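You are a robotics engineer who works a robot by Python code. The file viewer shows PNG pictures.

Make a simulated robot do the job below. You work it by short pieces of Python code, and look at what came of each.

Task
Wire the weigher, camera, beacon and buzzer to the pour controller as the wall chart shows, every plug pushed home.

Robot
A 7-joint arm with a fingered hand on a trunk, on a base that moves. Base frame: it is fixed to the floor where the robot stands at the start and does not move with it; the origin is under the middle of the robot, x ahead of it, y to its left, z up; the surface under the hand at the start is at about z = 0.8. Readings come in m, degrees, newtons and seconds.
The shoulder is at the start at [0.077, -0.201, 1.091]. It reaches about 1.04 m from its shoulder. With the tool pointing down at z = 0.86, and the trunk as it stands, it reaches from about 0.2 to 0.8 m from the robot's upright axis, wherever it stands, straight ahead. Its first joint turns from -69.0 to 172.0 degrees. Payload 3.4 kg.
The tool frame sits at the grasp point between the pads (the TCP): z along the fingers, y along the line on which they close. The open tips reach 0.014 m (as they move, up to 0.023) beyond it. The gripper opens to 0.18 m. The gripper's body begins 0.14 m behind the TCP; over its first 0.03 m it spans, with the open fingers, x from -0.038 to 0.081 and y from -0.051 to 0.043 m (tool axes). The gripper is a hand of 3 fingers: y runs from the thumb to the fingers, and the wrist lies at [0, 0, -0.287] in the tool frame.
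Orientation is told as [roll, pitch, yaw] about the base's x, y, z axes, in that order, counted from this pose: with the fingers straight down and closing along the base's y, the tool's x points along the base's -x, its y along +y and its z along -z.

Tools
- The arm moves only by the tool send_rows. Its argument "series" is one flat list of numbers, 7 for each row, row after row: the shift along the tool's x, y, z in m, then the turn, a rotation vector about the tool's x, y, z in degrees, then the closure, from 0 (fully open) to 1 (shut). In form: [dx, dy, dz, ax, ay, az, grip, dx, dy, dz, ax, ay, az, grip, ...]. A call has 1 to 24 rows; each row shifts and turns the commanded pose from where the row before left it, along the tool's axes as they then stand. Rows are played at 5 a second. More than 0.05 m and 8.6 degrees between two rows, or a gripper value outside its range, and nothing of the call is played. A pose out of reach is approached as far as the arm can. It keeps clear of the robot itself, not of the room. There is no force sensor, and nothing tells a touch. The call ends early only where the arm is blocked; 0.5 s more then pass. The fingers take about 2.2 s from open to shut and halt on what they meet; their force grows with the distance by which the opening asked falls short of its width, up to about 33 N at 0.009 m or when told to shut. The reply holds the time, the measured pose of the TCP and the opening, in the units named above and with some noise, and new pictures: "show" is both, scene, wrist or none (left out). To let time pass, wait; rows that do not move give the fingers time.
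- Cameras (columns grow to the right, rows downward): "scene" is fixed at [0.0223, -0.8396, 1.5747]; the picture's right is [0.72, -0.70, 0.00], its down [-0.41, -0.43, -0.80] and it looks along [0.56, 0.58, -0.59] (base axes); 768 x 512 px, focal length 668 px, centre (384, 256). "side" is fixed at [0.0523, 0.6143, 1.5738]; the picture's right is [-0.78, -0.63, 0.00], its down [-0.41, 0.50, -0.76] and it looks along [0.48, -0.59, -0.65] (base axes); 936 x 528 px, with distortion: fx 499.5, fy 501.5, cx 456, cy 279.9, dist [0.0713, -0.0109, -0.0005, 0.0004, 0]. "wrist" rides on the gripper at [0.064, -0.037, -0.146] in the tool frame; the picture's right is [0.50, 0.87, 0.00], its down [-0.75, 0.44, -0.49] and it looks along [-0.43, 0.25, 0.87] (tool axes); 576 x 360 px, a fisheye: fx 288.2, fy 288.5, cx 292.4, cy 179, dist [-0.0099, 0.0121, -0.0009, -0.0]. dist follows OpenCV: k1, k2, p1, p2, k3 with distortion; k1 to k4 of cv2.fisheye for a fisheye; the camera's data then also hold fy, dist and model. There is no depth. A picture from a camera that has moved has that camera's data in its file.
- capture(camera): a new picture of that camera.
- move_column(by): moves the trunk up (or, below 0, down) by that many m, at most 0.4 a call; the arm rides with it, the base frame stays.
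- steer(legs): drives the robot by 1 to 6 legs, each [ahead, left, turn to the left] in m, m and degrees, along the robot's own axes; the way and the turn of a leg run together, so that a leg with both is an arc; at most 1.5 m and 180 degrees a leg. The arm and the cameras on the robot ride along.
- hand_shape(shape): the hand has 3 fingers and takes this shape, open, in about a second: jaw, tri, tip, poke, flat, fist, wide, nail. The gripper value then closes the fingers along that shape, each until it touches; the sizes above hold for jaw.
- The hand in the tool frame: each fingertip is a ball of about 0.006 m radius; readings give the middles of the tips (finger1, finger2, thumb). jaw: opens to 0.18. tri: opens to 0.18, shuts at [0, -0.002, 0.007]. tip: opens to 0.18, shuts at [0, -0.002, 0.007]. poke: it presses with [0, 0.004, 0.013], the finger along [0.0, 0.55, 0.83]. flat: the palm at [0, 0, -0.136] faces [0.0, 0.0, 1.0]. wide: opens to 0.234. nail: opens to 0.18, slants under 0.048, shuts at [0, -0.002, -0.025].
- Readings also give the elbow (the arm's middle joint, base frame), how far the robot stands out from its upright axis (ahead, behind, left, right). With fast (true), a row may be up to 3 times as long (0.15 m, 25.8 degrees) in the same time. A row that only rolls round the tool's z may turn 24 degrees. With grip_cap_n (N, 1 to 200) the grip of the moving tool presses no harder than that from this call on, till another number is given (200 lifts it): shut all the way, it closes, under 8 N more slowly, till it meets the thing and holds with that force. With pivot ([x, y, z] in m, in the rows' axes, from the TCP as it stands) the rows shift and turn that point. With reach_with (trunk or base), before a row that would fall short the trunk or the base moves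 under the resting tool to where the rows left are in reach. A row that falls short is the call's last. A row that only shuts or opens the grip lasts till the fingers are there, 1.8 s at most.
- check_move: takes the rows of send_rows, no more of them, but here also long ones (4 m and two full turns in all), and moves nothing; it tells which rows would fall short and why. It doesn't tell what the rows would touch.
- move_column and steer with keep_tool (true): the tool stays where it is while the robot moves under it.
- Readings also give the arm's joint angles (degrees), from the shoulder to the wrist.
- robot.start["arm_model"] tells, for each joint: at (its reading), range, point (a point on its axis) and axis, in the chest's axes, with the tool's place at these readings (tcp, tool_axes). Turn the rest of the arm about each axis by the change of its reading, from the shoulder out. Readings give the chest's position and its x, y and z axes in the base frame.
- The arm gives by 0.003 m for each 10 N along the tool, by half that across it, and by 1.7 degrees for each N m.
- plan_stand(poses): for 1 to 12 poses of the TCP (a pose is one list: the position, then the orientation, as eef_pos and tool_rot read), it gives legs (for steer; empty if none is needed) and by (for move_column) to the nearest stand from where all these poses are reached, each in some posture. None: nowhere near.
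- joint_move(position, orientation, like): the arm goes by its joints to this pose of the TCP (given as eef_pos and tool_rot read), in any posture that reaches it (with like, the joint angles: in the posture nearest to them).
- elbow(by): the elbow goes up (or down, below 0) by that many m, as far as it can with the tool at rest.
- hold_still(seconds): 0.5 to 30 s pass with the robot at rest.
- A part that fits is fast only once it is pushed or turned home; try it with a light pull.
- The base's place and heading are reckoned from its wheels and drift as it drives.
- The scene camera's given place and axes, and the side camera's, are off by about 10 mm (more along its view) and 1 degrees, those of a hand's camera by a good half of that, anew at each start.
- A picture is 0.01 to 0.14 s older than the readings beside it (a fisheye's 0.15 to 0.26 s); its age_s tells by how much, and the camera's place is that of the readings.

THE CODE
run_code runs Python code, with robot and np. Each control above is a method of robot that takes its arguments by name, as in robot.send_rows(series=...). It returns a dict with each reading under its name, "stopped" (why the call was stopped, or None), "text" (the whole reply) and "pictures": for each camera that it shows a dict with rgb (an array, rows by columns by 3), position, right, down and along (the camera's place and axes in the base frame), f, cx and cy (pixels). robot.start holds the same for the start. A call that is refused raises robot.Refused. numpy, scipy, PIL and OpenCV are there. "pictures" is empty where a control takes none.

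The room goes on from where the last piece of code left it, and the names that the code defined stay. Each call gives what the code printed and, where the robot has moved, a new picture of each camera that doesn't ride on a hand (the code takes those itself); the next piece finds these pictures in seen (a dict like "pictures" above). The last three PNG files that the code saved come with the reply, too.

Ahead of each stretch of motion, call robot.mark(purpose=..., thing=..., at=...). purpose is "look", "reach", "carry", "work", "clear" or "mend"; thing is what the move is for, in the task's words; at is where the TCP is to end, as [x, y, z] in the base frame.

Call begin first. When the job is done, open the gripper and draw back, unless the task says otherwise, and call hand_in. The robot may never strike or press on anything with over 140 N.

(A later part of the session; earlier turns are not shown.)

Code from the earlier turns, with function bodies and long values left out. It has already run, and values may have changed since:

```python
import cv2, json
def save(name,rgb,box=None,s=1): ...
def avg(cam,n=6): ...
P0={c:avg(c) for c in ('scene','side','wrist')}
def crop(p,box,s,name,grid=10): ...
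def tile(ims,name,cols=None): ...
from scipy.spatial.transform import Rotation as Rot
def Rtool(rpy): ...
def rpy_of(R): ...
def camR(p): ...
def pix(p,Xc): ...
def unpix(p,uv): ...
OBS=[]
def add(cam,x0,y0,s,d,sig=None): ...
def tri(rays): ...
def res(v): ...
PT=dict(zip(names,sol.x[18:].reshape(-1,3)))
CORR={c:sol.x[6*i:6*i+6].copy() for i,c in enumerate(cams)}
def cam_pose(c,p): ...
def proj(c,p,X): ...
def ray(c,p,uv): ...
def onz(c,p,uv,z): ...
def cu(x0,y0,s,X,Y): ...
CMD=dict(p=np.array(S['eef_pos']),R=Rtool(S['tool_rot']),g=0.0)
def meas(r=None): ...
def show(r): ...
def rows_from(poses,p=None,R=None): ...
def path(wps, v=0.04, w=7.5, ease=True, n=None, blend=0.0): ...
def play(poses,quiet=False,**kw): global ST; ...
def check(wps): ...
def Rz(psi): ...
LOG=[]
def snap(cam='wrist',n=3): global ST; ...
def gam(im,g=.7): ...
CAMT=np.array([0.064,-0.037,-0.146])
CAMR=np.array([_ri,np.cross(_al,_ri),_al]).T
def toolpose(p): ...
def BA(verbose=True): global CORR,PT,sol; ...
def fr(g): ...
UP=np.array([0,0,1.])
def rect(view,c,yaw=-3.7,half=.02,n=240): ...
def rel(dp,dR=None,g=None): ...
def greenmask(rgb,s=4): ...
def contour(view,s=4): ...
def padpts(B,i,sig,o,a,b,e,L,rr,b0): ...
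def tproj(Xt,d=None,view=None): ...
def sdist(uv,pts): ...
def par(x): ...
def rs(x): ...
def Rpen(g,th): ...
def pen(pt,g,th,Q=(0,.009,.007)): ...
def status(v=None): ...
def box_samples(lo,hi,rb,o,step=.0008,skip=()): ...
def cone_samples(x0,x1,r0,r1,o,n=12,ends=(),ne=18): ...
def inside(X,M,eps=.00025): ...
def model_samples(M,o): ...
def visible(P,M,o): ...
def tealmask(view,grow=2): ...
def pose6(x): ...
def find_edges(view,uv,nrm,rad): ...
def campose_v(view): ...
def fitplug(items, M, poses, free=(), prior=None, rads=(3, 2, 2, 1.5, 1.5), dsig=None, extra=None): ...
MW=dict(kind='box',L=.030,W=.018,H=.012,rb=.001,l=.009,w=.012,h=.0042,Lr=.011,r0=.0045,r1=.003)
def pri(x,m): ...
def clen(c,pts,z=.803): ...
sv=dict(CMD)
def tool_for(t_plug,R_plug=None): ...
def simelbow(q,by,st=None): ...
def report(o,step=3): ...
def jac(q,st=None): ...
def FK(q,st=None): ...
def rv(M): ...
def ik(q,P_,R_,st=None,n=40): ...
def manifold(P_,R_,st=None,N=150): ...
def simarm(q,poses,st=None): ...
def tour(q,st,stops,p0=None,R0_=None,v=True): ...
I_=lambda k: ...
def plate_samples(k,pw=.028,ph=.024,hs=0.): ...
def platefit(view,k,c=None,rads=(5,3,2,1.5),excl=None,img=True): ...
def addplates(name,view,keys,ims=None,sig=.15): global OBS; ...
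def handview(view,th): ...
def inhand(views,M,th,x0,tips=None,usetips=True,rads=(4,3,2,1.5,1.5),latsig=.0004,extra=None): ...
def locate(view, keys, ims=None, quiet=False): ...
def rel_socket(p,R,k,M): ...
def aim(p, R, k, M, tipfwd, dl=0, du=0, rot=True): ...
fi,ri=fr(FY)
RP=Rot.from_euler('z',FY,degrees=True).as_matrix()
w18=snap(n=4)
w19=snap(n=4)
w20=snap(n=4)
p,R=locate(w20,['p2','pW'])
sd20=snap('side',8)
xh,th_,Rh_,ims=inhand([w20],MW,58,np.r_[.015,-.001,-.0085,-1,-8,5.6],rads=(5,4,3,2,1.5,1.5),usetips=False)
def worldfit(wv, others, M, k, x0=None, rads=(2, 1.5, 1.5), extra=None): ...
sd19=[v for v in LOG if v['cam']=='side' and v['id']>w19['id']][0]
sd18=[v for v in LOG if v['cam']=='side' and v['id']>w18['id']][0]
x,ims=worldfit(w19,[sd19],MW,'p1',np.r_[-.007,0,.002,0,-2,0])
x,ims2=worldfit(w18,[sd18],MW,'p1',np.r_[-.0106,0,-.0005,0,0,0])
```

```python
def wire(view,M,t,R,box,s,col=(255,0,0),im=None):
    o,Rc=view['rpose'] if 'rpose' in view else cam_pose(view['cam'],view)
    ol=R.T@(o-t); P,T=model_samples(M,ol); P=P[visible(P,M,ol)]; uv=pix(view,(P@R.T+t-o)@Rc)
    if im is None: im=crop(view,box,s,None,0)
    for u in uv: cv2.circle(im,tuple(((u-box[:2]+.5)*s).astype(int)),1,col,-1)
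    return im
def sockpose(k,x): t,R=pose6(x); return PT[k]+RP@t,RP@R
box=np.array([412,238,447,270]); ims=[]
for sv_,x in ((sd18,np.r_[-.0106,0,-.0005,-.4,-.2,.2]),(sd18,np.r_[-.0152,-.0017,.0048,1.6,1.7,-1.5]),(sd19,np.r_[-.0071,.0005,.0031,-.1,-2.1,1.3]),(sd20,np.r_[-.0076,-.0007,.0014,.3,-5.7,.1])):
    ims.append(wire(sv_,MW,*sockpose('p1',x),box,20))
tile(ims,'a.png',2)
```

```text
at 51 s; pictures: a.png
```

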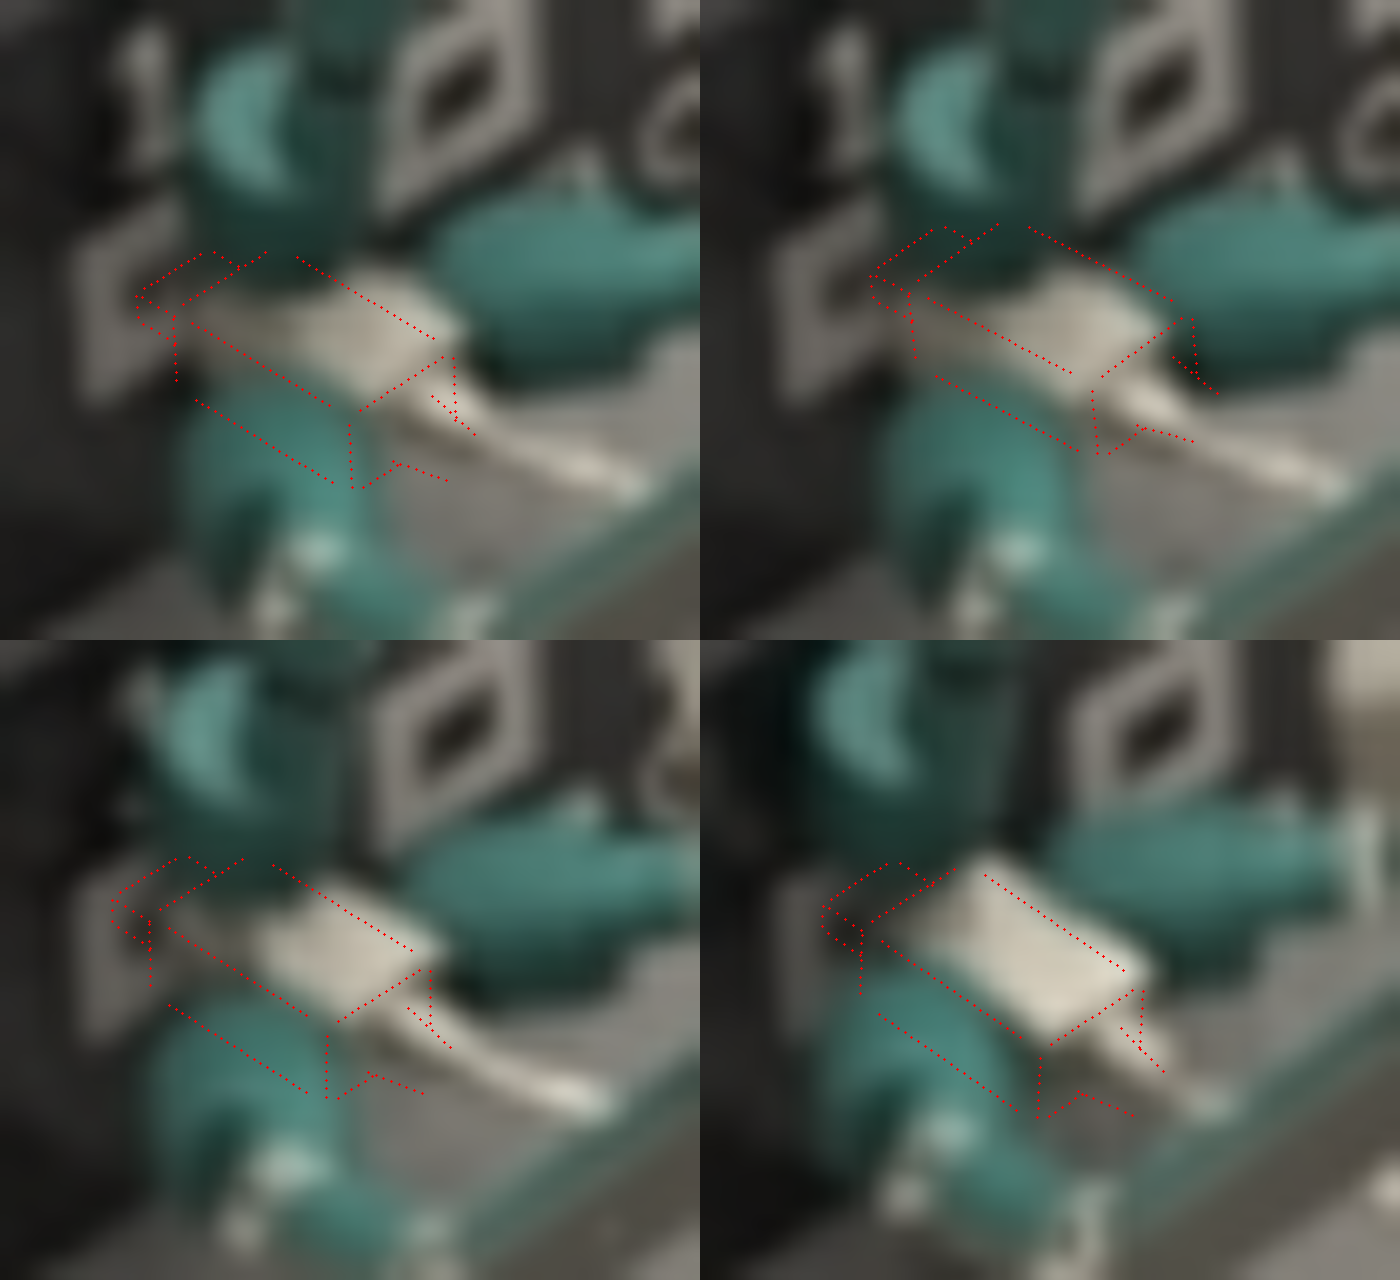

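```python
BETA=-.0022
def debias():
    global th_
    c=CAMT+CAMR@CORR['wrist'][:3]; u=th_-c; th_=th_+BETA*u/np.linalg.norm(u)
debias(); p,R=w20['tool']; rel_socket(p,R,'p1',MW)
robot.mark(purpose='mend',thing='white lead plug into port 1',at=list(CMD['p']-.004*fi))
a=aim(p,R,'p1',MW,-.0035)
r=play(path([rel(-.0035*fi),a],v=.002,w=2,ease=False))
w21=snap(n=4); status(w21); sd21=snap('side',6); p,R=locate(w21,['p1','p2','pW']); print(p-CMD['p'])
xh,th_,Rh_,ims=inhand([w21],MW,58,xh,rads=(3,2,1.5,1.5),usetips=False); debias(); rel_socket(p,R,'p1',MW)
tile([crop(w21,(245,95,355,205),6,None),wire(sd21,MW,p+R@th_,R@Rh_,box,18)]+ims,'b.png')
```

```text
tip in socket frame (fwd,left,up) mm [ 0.04 -1.34  4.  ] yaw,pitch,roll [ 0.3 -5.7  0.1]
t 52.7 pos [0.688, -0.0803, 0.8562] rot [-44.4, 5.5, 87.3] w 0.0232 stop None
  tips [[0.012, 0.0054, 0.0048], [-0.0108, 0.0042, 0.005], [-0.0007, -0.0107, 0.0044]] q [99.9, 35.5, -85.7, 111.0, -134.2, 88.4, 75.0]
  err mm [-0.9882  2.4486  3.3918] deg [-0.03  0.07  0.04]
  FK [ 0.6845 -0.0787  0.86  ] [-44.56   5.75  87.27] elbow [0.4085, -0.3994, 1.0857]
  cam-tool [ 0.6881 -0.0816  0.8561] [-44.37   5.5   87.32]
  plate p1 [-3.6 -0.4  5.2] 34
  plate p2 [-0.5  0.3  0.4] 92
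  plate pW [-1.1  0.2  1.4] 28
[0.0002 0.0007 0.0019]
in hand [15.56 -0.63 -4.9 ] [ -0.6 -14.    6.1] sd [0.64 0.37 0.75] [0.4 1.  1.5]
 balls in plug frame [[-14.3, -11.3, 2.5], [-13.6, 11.4, 0.8], [-3.2, 2.6, 12.6]]
  tip in socket frame (fwd,left,up) mm [-1.31 -0.14  1.26] yaw,pitch,roll [ 0.6 -0.4  0.5]
at 53 s; pictures: scene, side, b.png
```

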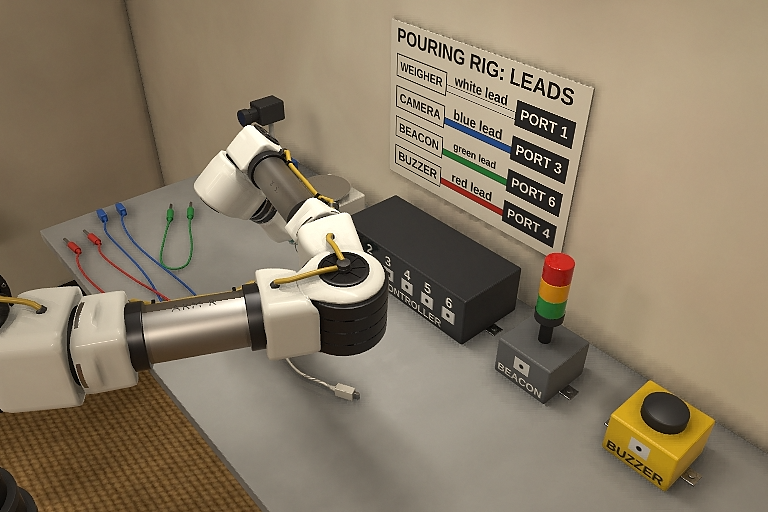

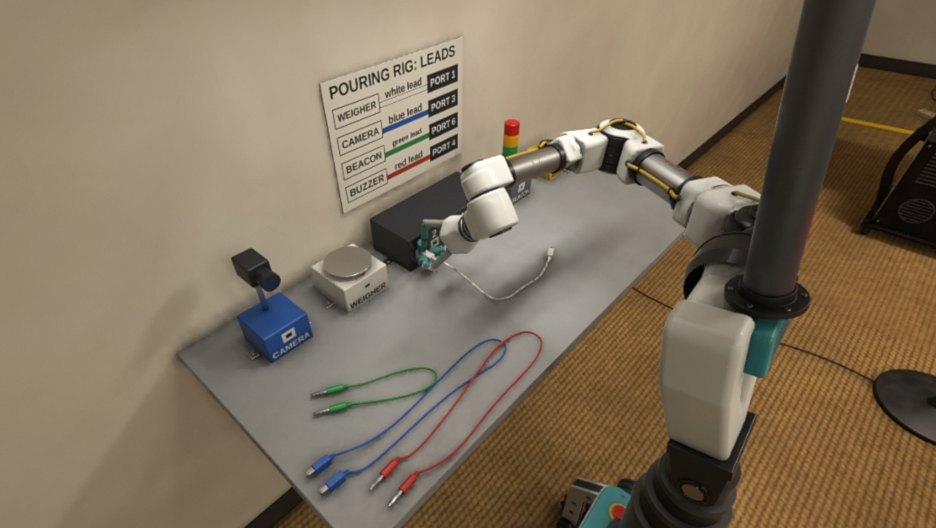

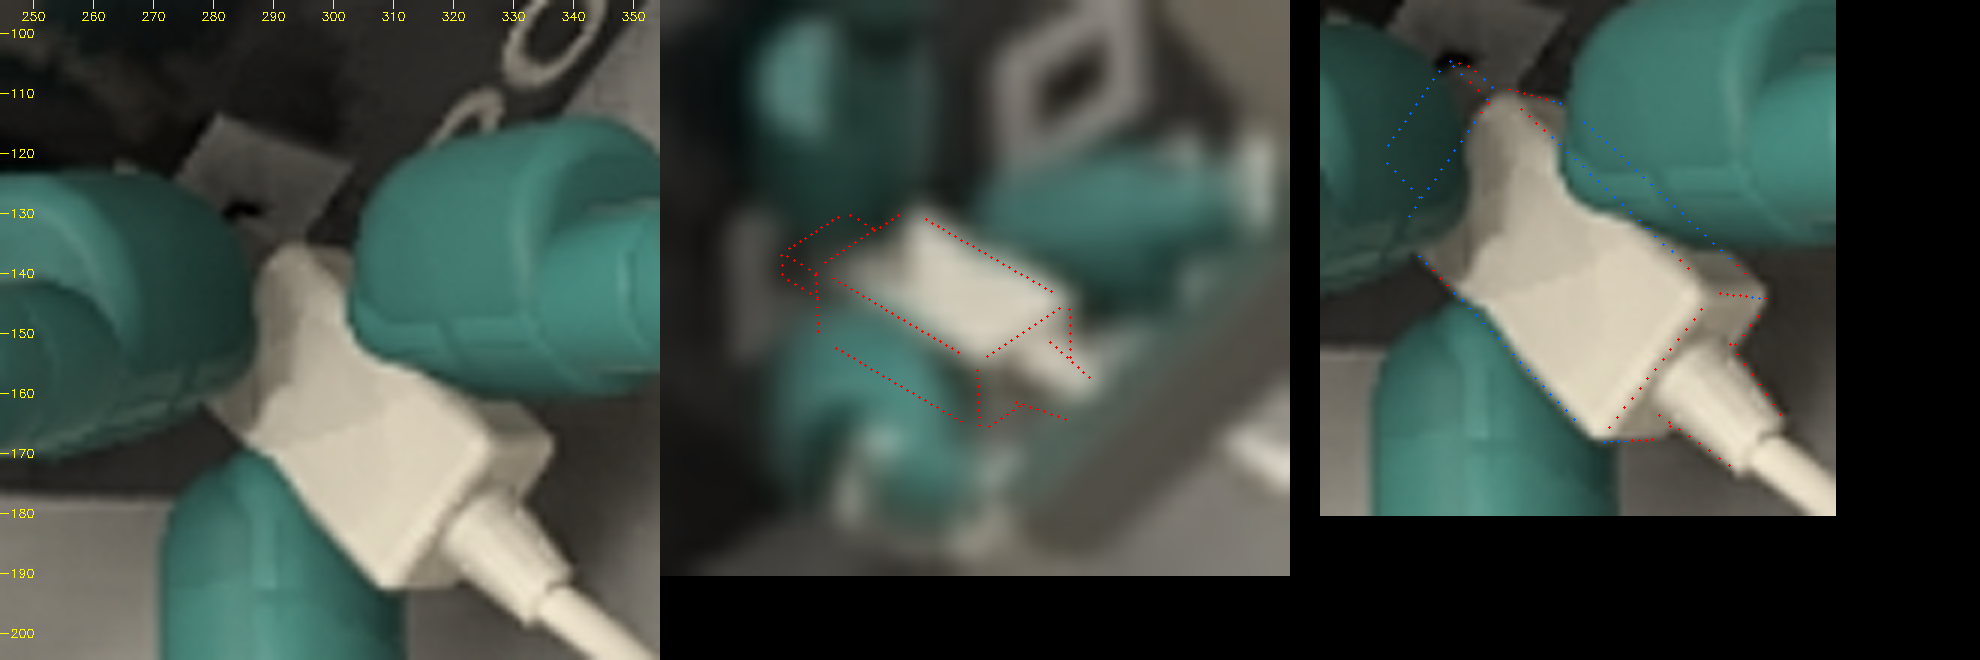

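```python
robot.mark(purpose='work',thing='white lead plug into port 1',at=list(CMD['p']+.005*fi))
r=play([rel(-.001*UP),rel(-.002*UP),rel(-.002*UP+.001*fi),rel(-.002*UP+.0025*fi),rel(-.002*UP+.004*fi)])
def measure(k,keys,M,th=58,side='side',box=None,usetips=False,fit=True):
    global xh,th_,Rh_,p,R,wv,sv
    wv=snap(n=4); status(wv); sv=snap(side,6) if side else None; p,R=locate(wv,keys); print('  true-cmd',((p-CMD['p'])*1e3).round(1)); ims=[]
    if fit: xh,th_,Rh_,ims=inhand([wv],M,th,xh,rads=(3,2,1.5,1.5),usetips=usetips); debias()
    e,a=rel_socket(p,R,k,M); out=[crop(wv,(245,90,360,205),6,None)]
    if sv is not None:
        u=proj(side,sv,p+R@th_-.005*fi)[0].astype(int); h=18 if side=='side' else 24; out.append(wire(sv,M,p+R@th_,R@Rh_,np.array([u[0]-h,u[1]-h,u[0]+h,u[1]+h]),320//h))
    tile(out+ims,'b.png'); return e,a
measure('p1',['p1','p2','pW'],MW)
```

```text
t 53.9 pos [0.6919, -0.0824, 0.8528] rot [-44.4, 5.5, 87.3] w 0.0233 stop None
  tips [[0.012, 0.0054, 0.0048], [-0.0115, 0.0055, 0.0047], [-0.0007, -0.0107, 0.0044]] q [99.5, 35.3, -85.8, 110.3, -134.5, 87.9, 74.7]
  err mm [-1.0795  0.613   1.9918] deg [-0.03  0.07  0.04]
  FK [ 0.6875 -0.0782  0.8561] [-44.45   5.76  87.33] elbow [0.4097, -0.3981, 1.0854]
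  cam-tool [ 0.6909 -0.0817  0.8532] [-44.35   5.51  87.33]
  plate p1 [-2.8 -0.6  4.3] 35
  plate p2 [-1.3 -0.2  2.1] 92
  plate pW [-0.8  0.8  1.2] 28
  true-cmd [-0.9  1.4  0.6]
in hand [14.57 -0.42 -5.43] [  0.6 -14.4   4.7] sd [0.6  0.33 0.69] [0.4 0.9 1.4]
 balls in plug frame [[-13.5, -11.3, 2.7], [-13.4, 12.2, 0.7], [-2.0, 2.2, 12.9]]
  tip in socket frame (fwd,left,up) mm [ 0.46  0.79 -2.35] yaw,pitch,roll [ 1.7 -0.7 -0.7]
at 55 s; pictures: scene, side
```

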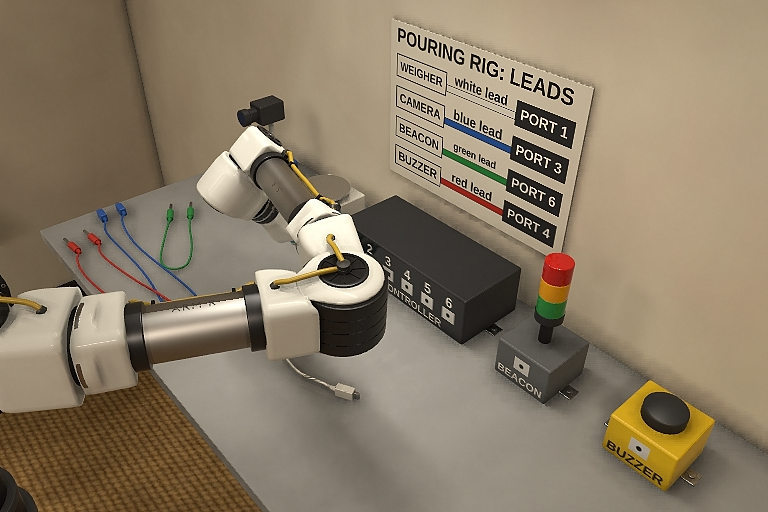

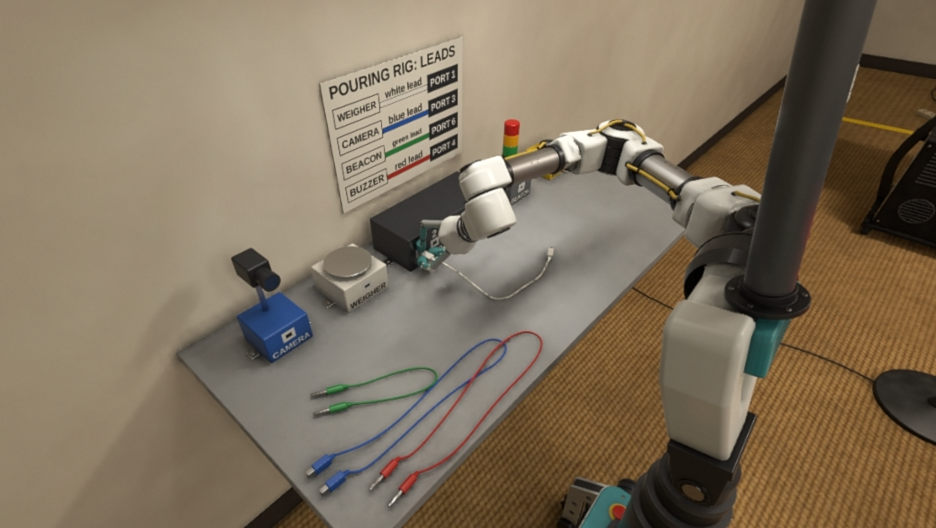

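```python
def showfit(M,side='side',name='b.png'):
    out=[wire(wv,M,p+R@th_,R@Rh_,np.array([245,90,360,205]),6)]
    if sv is not None:
        u=proj(side,sv,p+R@th_-.005*fi)[0].astype(int); h=18 if side=='side' else 24; out.append(wire(sv,M,p+R@th_,R@Rh_,np.array([u[0]-h,u[1]-h,u[0]+h,u[1]+h]),340//h))
    tile(out,name)
def measure(k,keys,M,th=58,side='side',usetips=False,fit=True,extra=None):
    global xh,th_,Rh_,p,R,wv,sv
    wv=snap(n=4); status(wv); sv=snap(side,6) if side else None; p,R=locate(wv,keys,quiet=True); print('  true-cmd',((p-CMD['p'])*1e3).round(1))
    if fit: xh,th_,Rh_,ims=inhand([wv],M,th,xh,rads=(3,2,1.5,1.5),usetips=usetips,extra=extra); debias()
    e,a=rel_socket(p,R,k,M); showfit(M,side); return e,a
showfit(MW); crop(wv,(265,105,315,155),16,'a.png',5)
```

```text
at 55 s; pictures: b.png, a.png
```

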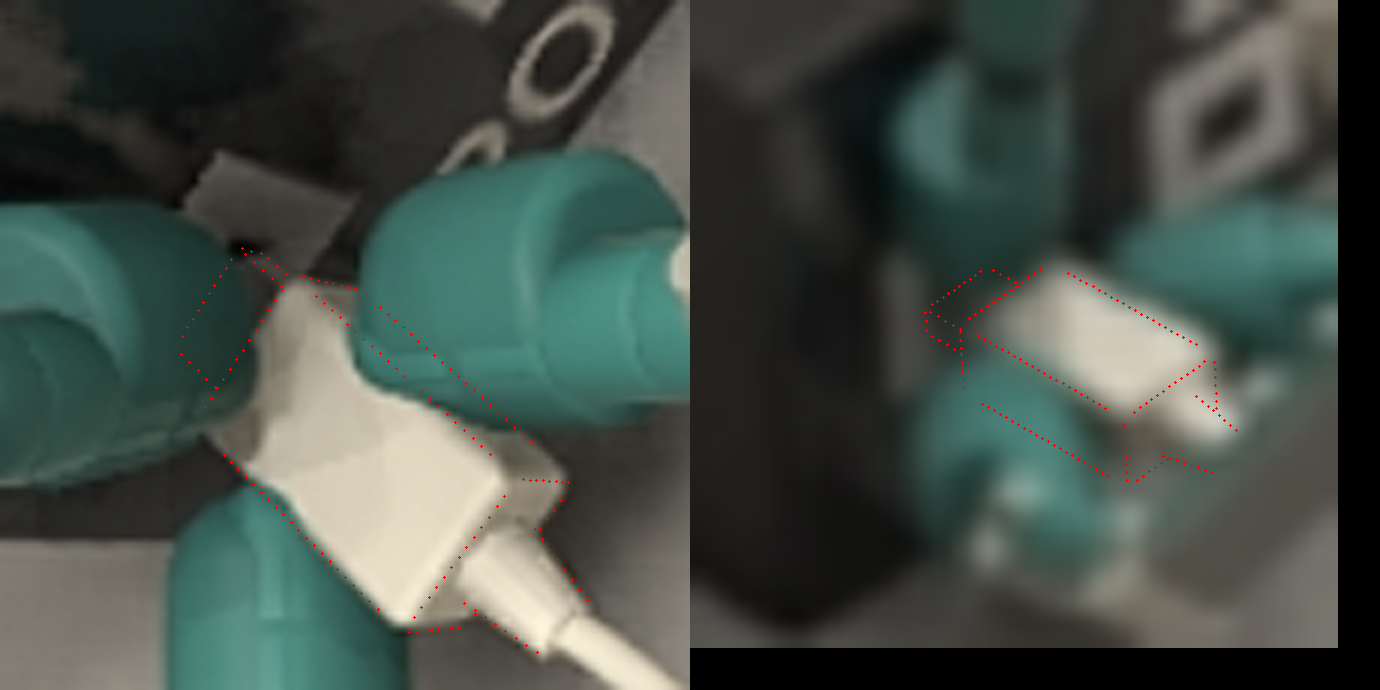

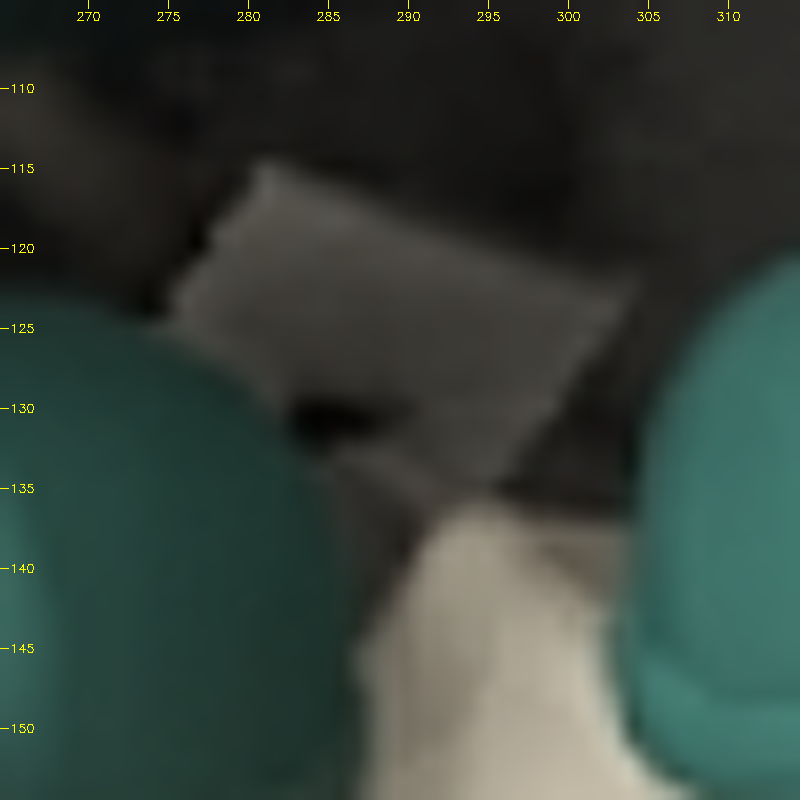

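```python
r=play([rel(-.0012*fi+.0005*UP),rel(-.0012*fi+.0022*UP+.0007*ri)]+[rel(-.0012*fi+.0022*UP+.0007*ri)]*3)
measure('p1',['p1','p2','pW'],MW); crop(wv,(265,105,315,155),16,'a.png',5)
```

```text
t 55.9 pos [0.6915, -0.0829, 0.8535] rot [-44.3, 5.6, 87.4] w 0.0232 stop None
  tips [[0.012, 0.0054, 0.0048], [-0.0105, 0.0042, 0.0051], [-0.0007, -0.0107, 0.0044]] q [99.6, 35.5, -85.6, 110.6, -134.4, 88.0, 74.7]
  err mm [-0.2358  0.7322  0.4918] deg [-0.12  0.17  0.13]
  FK [ 0.687  -0.0786  0.8582] [-44.55   5.65  87.35] elbow [0.4099, -0.3972, 1.0845]
  cam-tool [ 0.6913 -0.0825  0.8536] [-44.43   5.54  87.36]
  true-cmd [-0.2  1.1 -0.3]
in hand [15.45 -0.47 -4.79] [  0.2 -15.7   3.6] sd [0.55 0.37 0.66] [0.4 0.9 1.4]
 balls in plug frame [[-14.4, -11.3, 2.3], [-13.2, 11.1, 1.5], [-2.7, 2.0, 12.6]]
  tip in socket frame (fwd,left,up) mm [ 0.99 -0.19 -0.35] yaw,pitch,roll [ 1.6 -2.1 -1.9]
at 56 s; pictures: scene, side, b.png, a.png
```

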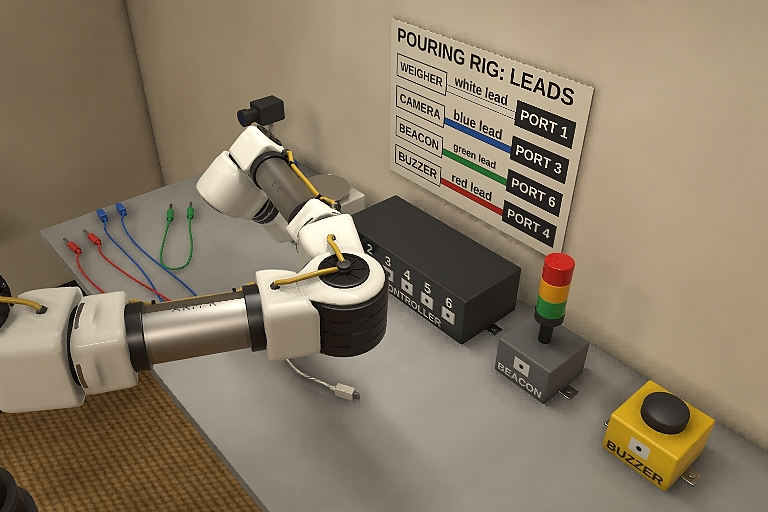

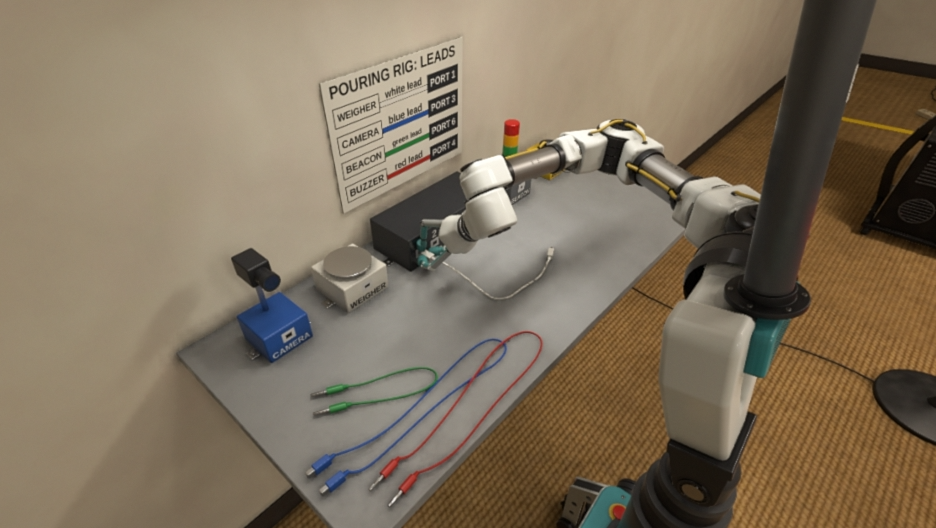

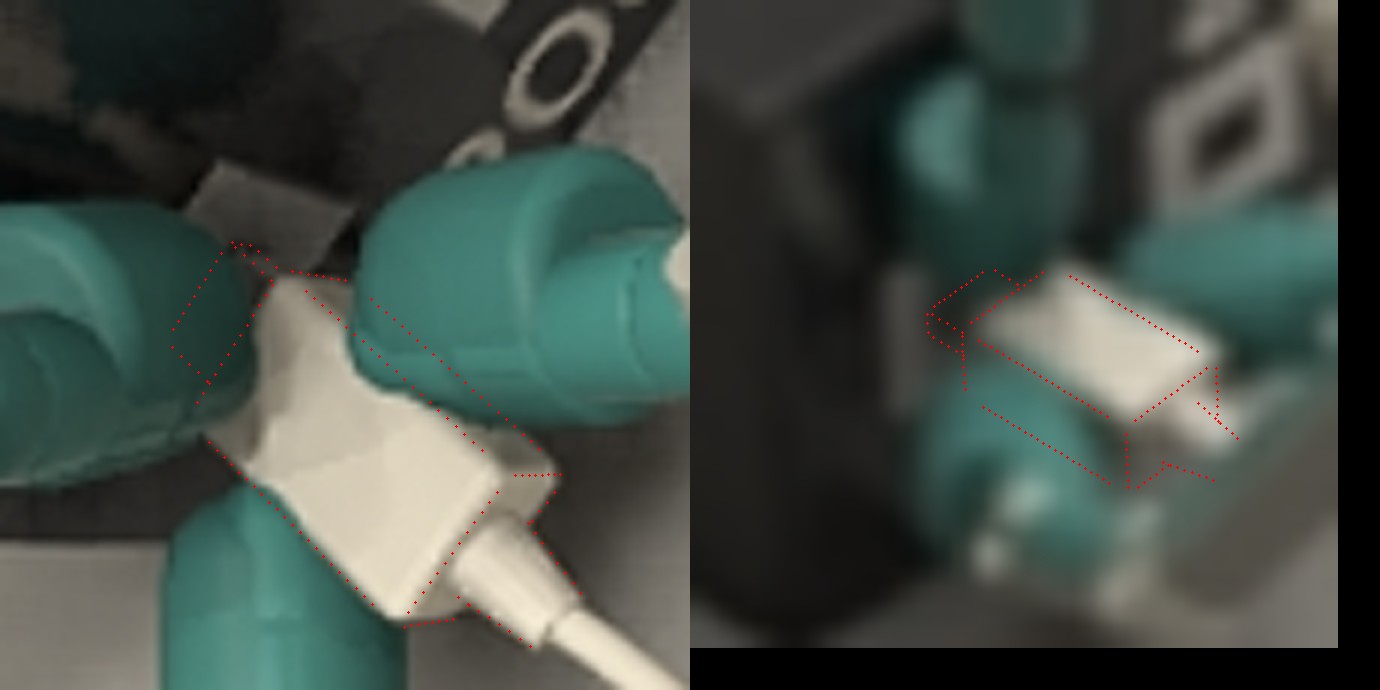

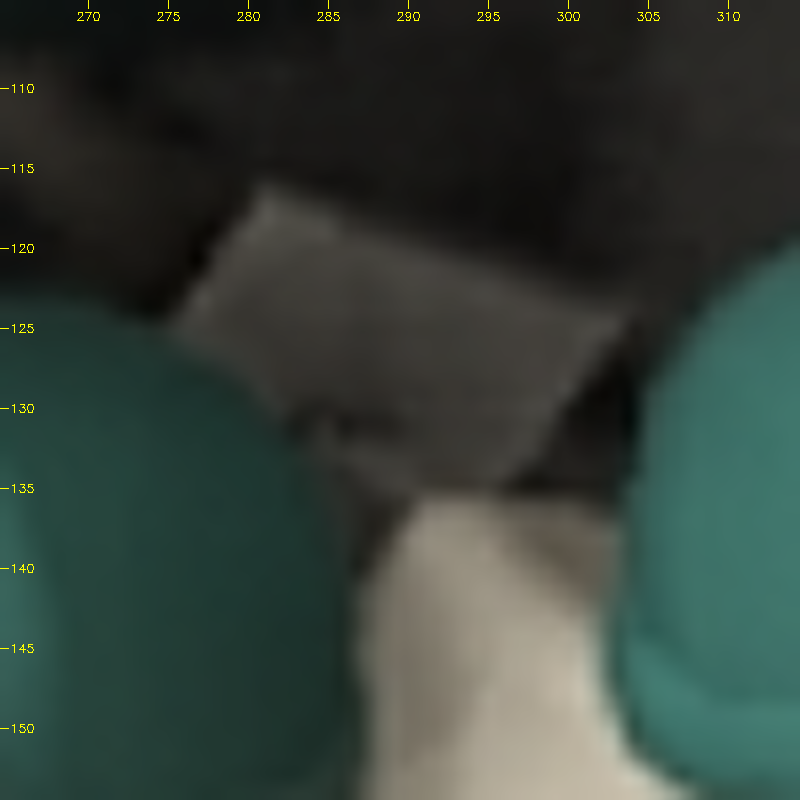

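```python
r=play([rel(.0012*fi),rel(.0024*fi),rel(.0035*fi),rel(.0035*fi),rel(.0035*fi)])
measure('p1',['p1','p2','pW'],MW); crop(wv,(265,105,315,155),16,'a.png',5)
```

```text
t 57.0 pos [0.6923, -0.0821, 0.8564] rot [-44.3, 5.6, 87.4] w 0.0234 stop None
  tips [[0.012, 0.0054, 0.0048], [-0.0121, 0.0052, 0.005], [-0.0007, -0.0107, 0.0044]] q [99.7, 35.6, -85.5, 110.1, -134.2, 87.7, 74.2]
  err mm [-2.9282  1.7636  3.3918] deg [-0.12  0.17  0.13]
  FK [ 0.6897 -0.0799  0.8599] [-44.52   5.66  87.33] elbow [0.4082, -0.4015, 1.0844]
  cam-tool [ 0.6939 -0.0821  0.8535] [-44.38   5.52  87.3 ]
  true-cmd [-1.7  0.7  0.5]
in hand [14.65  0.27 -6.26] [  1.6 -14.3   3.4] sd [0.58 0.37 0.68] [0.4 0.9 1.4]
 balls in plug frame [[-13.6, -11.7, 3.3], [-12.6, 12.3, 1.7], [-1.9, 1.4, 13.8]]
  tip in socket frame (fwd,left,up) mm [ 1.95  0.12 -1.09] yaw,pitch,roll [ 2.7 -0.5 -1.8]
at 57 s; pictures: scene, side, b.png, a.png
```

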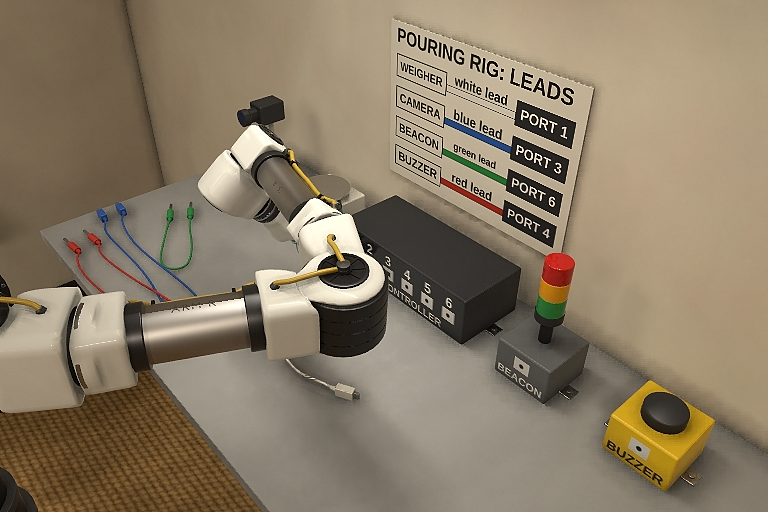

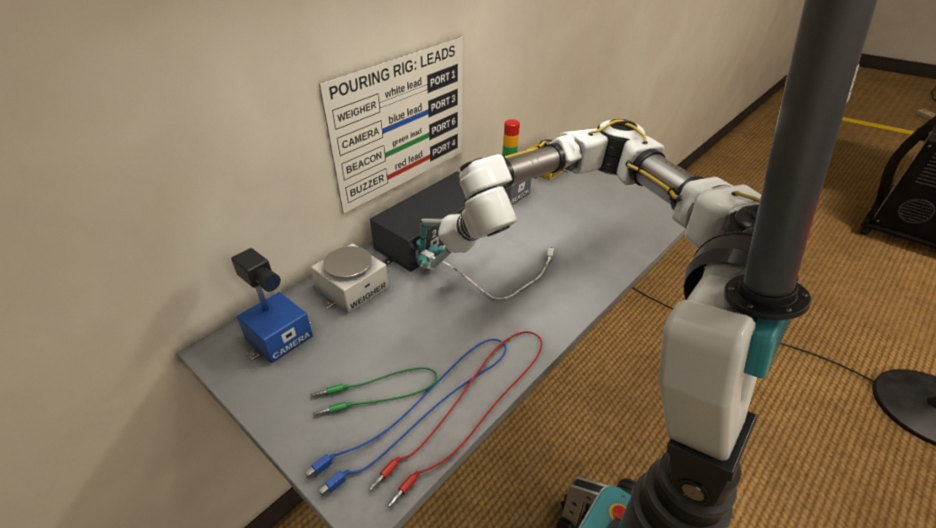

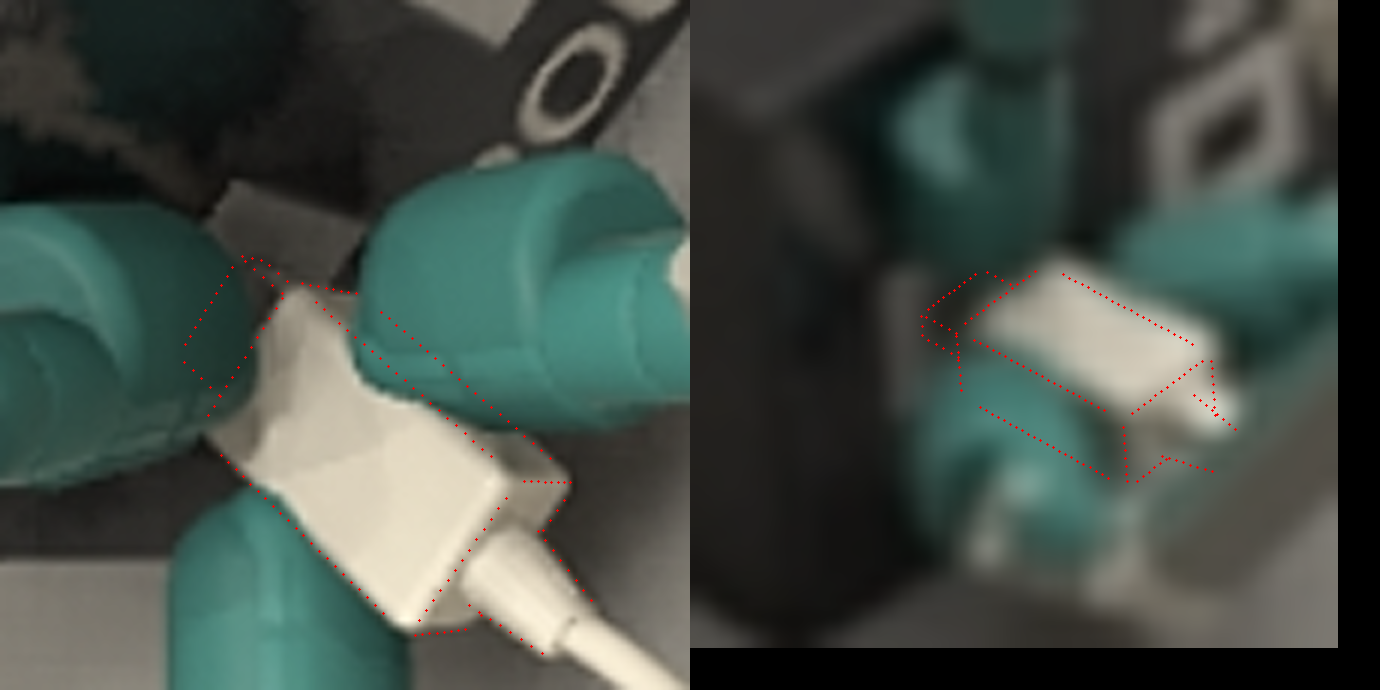

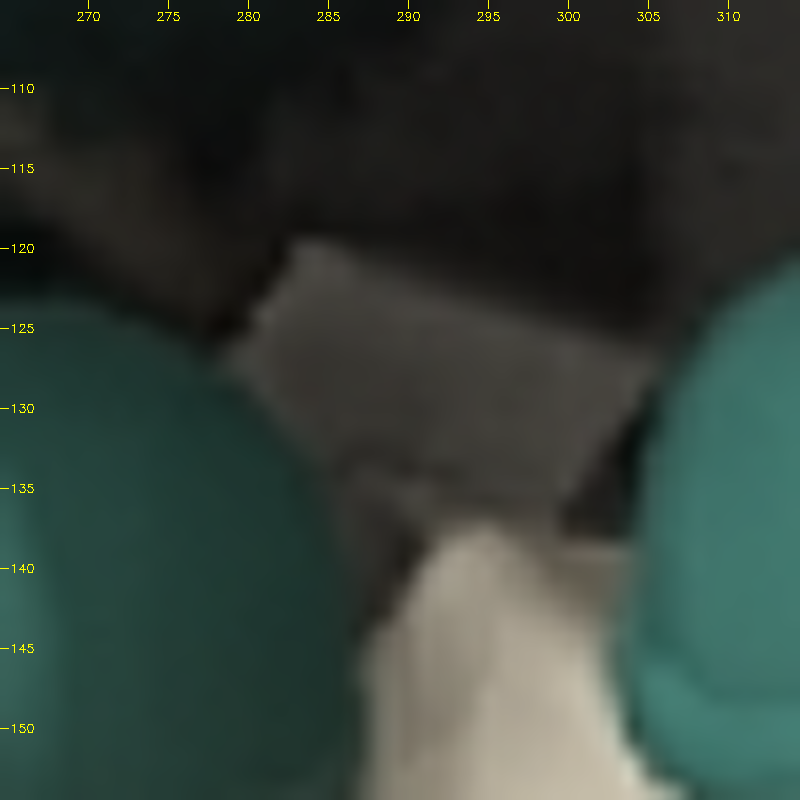

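```python
def enh(view,box,s,k=None,lo=10,hi=110,pose=None):
    im=view.get('f32',view['rgb']).astype(np.float32)[box[1]:box[3],box[0]:box[2]]
    im=cv2.resize(im,None,fx=s,fy=s,interpolation=cv2.INTER_CUBIC); im=(np.clip((im-lo)/(hi-lo),0,1)**.8*255).astype(np.uint8)
    if k:
        o,Rc=view['rpose']; P,T=plate_samples(k,hs=-.0002); uv=pix(view,(PT[k]+P-o)@Rc)
        for u in uv: cv2.circle(im,tuple(((u-box[:2]+.5)*s).astype(int)),2,(255,0,0),-1)
    return im
def snapf(cam='wrist',n=16):
    ps=[robot.capture(camera=cam)['pictures'][cam]['rgb'].astype(np.float32) for i in range(n)]; return np.mean(ps,0)
wv['f32']=snapf()
ws=[v for v in LOG if v['cam']=='wrist' and 'rpose' in v and v['id']>=w18['id']]
bx=np.array([268,110,308,150])
tile([enh(v,bx,15,'p1') for v in ws],'a.png',3)
```

```text
at 57 s; pictures: a.png
```

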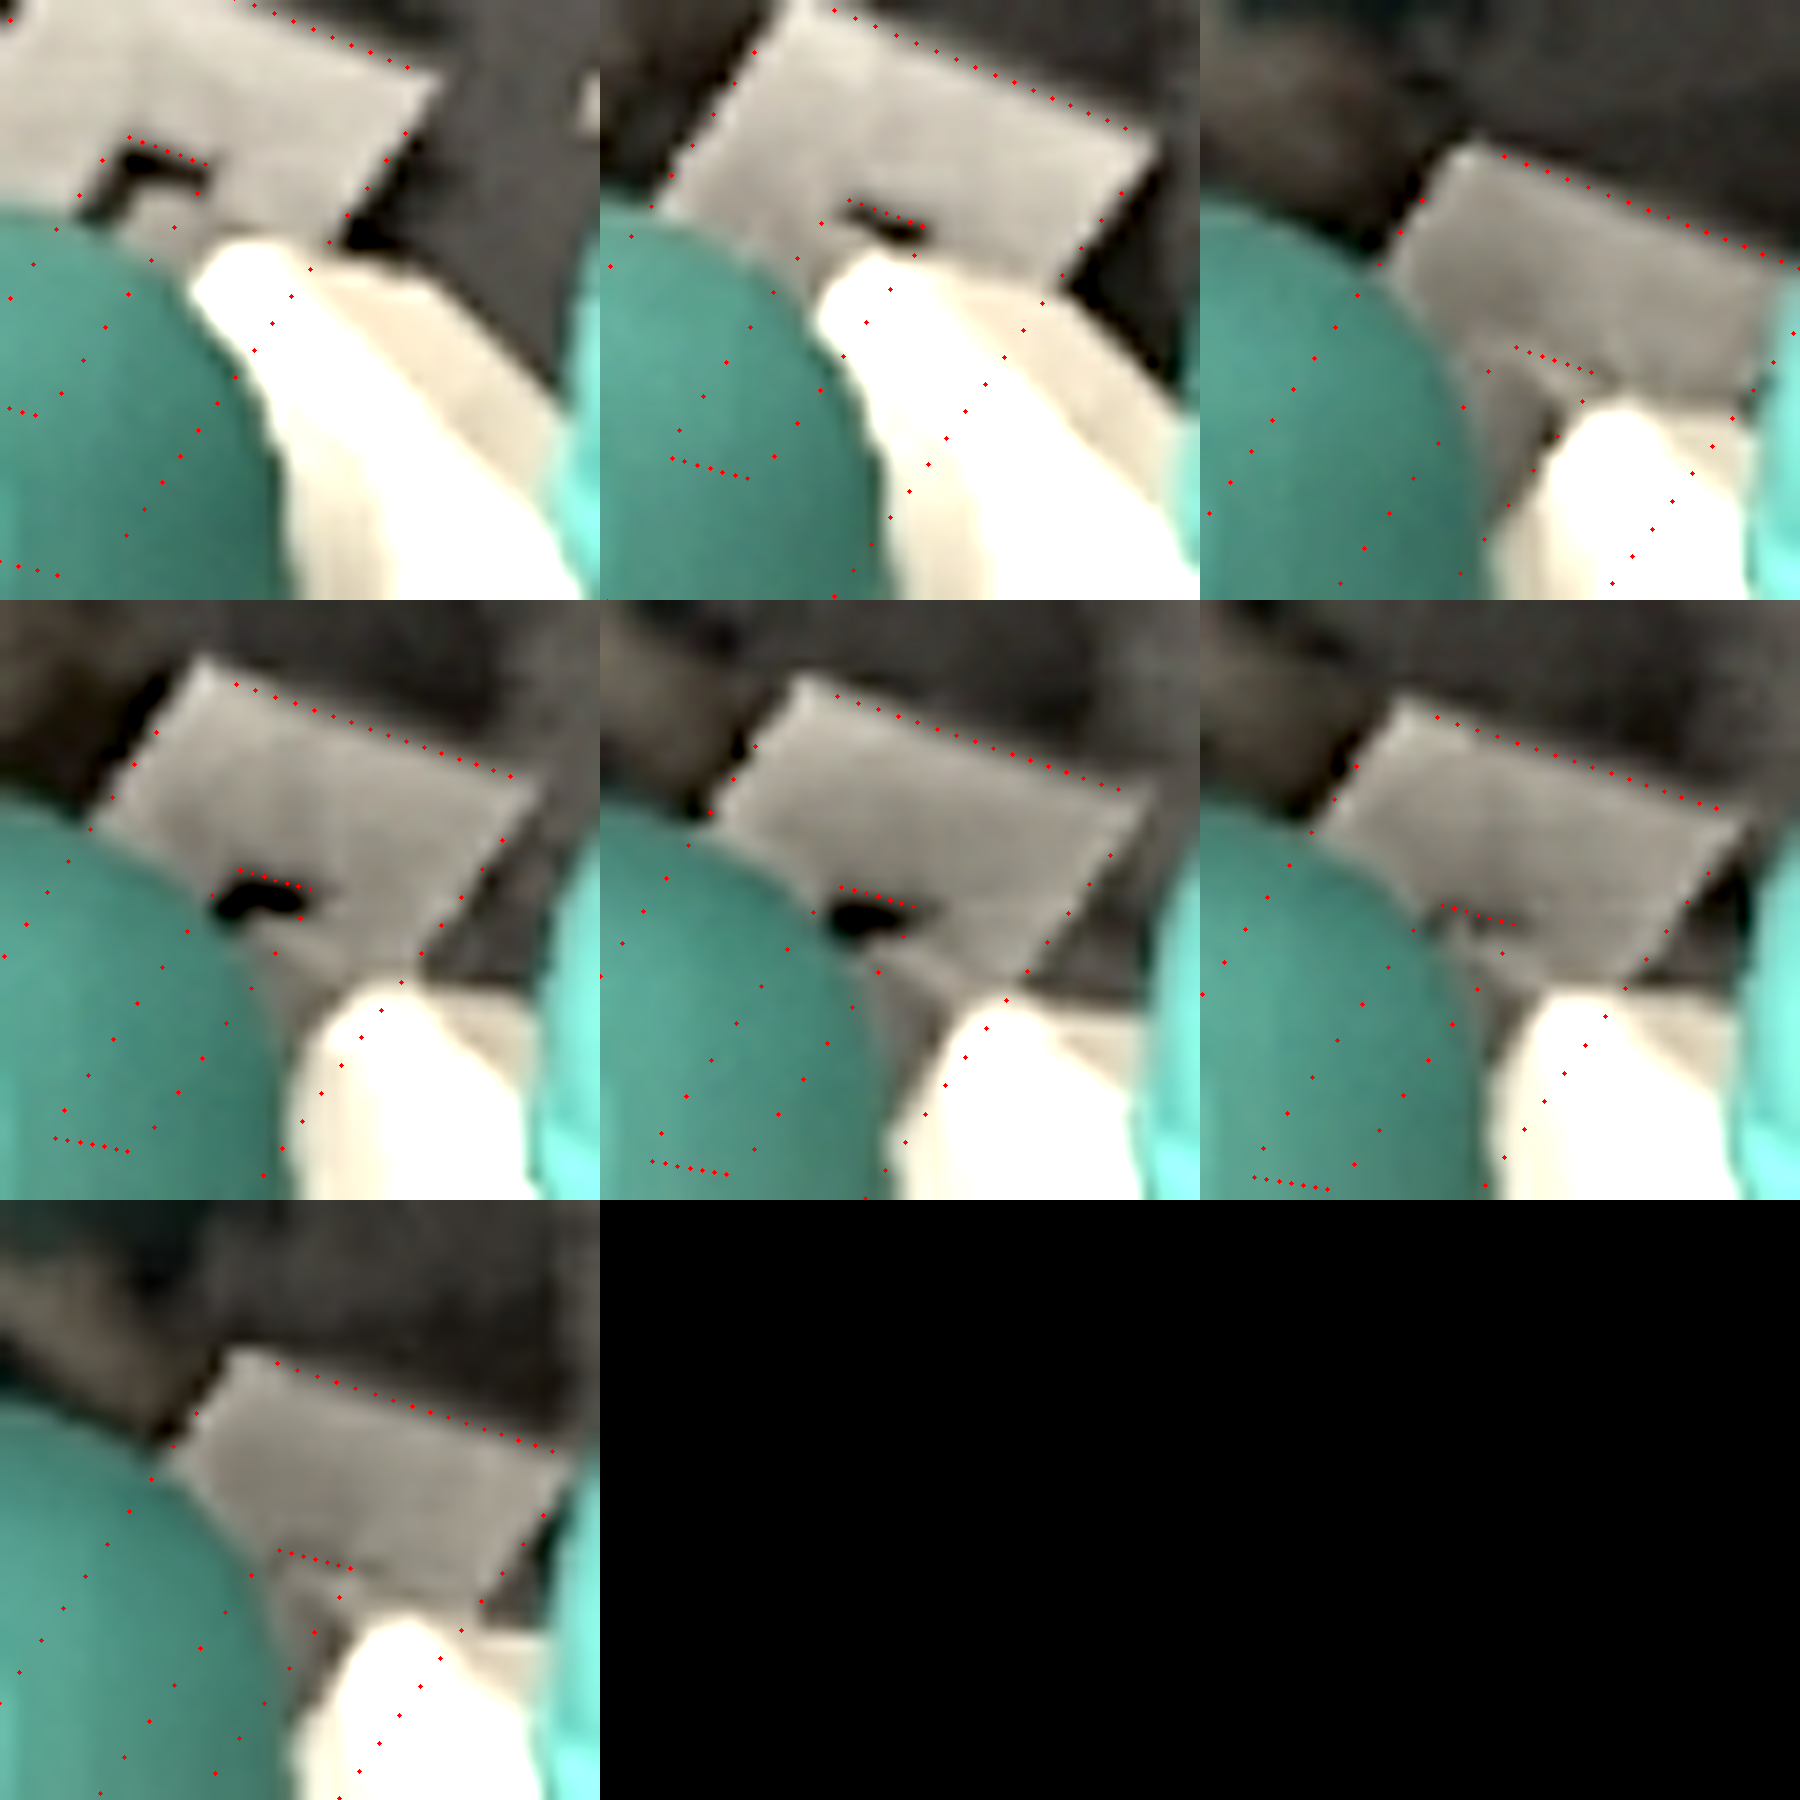

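```python
s_=-.0012*UP-.0008*ri
r=play([rel(-.002*fi),rel(-.004*fi),rel(-.004*fi+s_),rel(-.004*fi+s_),rel(-.003*fi+s_),rel(-.002*fi+s_),rel(-.001*fi+s_),rel(-.001*fi+s_)])
measure('p1',['p1','p2','pW'],MW); tile([enh(wv,bx,15,'p1'),enh(wv,bx,15)],'a.png')
```

```text
t 58.8 pos [0.6934, -0.0807, 0.8545] rot [-44.3, 5.5, 87.3] w 0.0237 stop None
  tips [[0.012, 0.0054, 0.0048], [-0.0114, 0.0043, 0.0043], [-0.0007, -0.0107, 0.0044]] q [99.5, 35.4, -85.5, 110.2, -134.4, 87.9, 74.4]
  err mm [-0.8832  2.2992  2.6918] deg [-0.02  0.17  0.03]
  FK [ 0.6887 -0.0787  0.8581] [-44.48   5.7   87.34] elbow [0.4094, -0.4004, 1.0853]
  cam-tool [ 0.6912 -0.0814  0.8544] [-44.34   5.44  87.33]
  true-cmd [-2.2  1.6  0.9]
in hand [14.68 -0.91 -4.46] [ -1.  -15.    5.9] sd [0.55 0.32 0.62] [0.4 0.8 1.2]
 balls in plug frame [[-13.5, -11.2, 2.0], [-13.4, 12.2, 0.8], [-2.2, 2.8, 12.0]]
  tip in socket frame (fwd,left,up) mm [0.84 0.41 0.06] yaw,pitch,roll [ 0.3 -1.5  0.2]
at 59 s; pictures: scene, side, b.png, a.png
```

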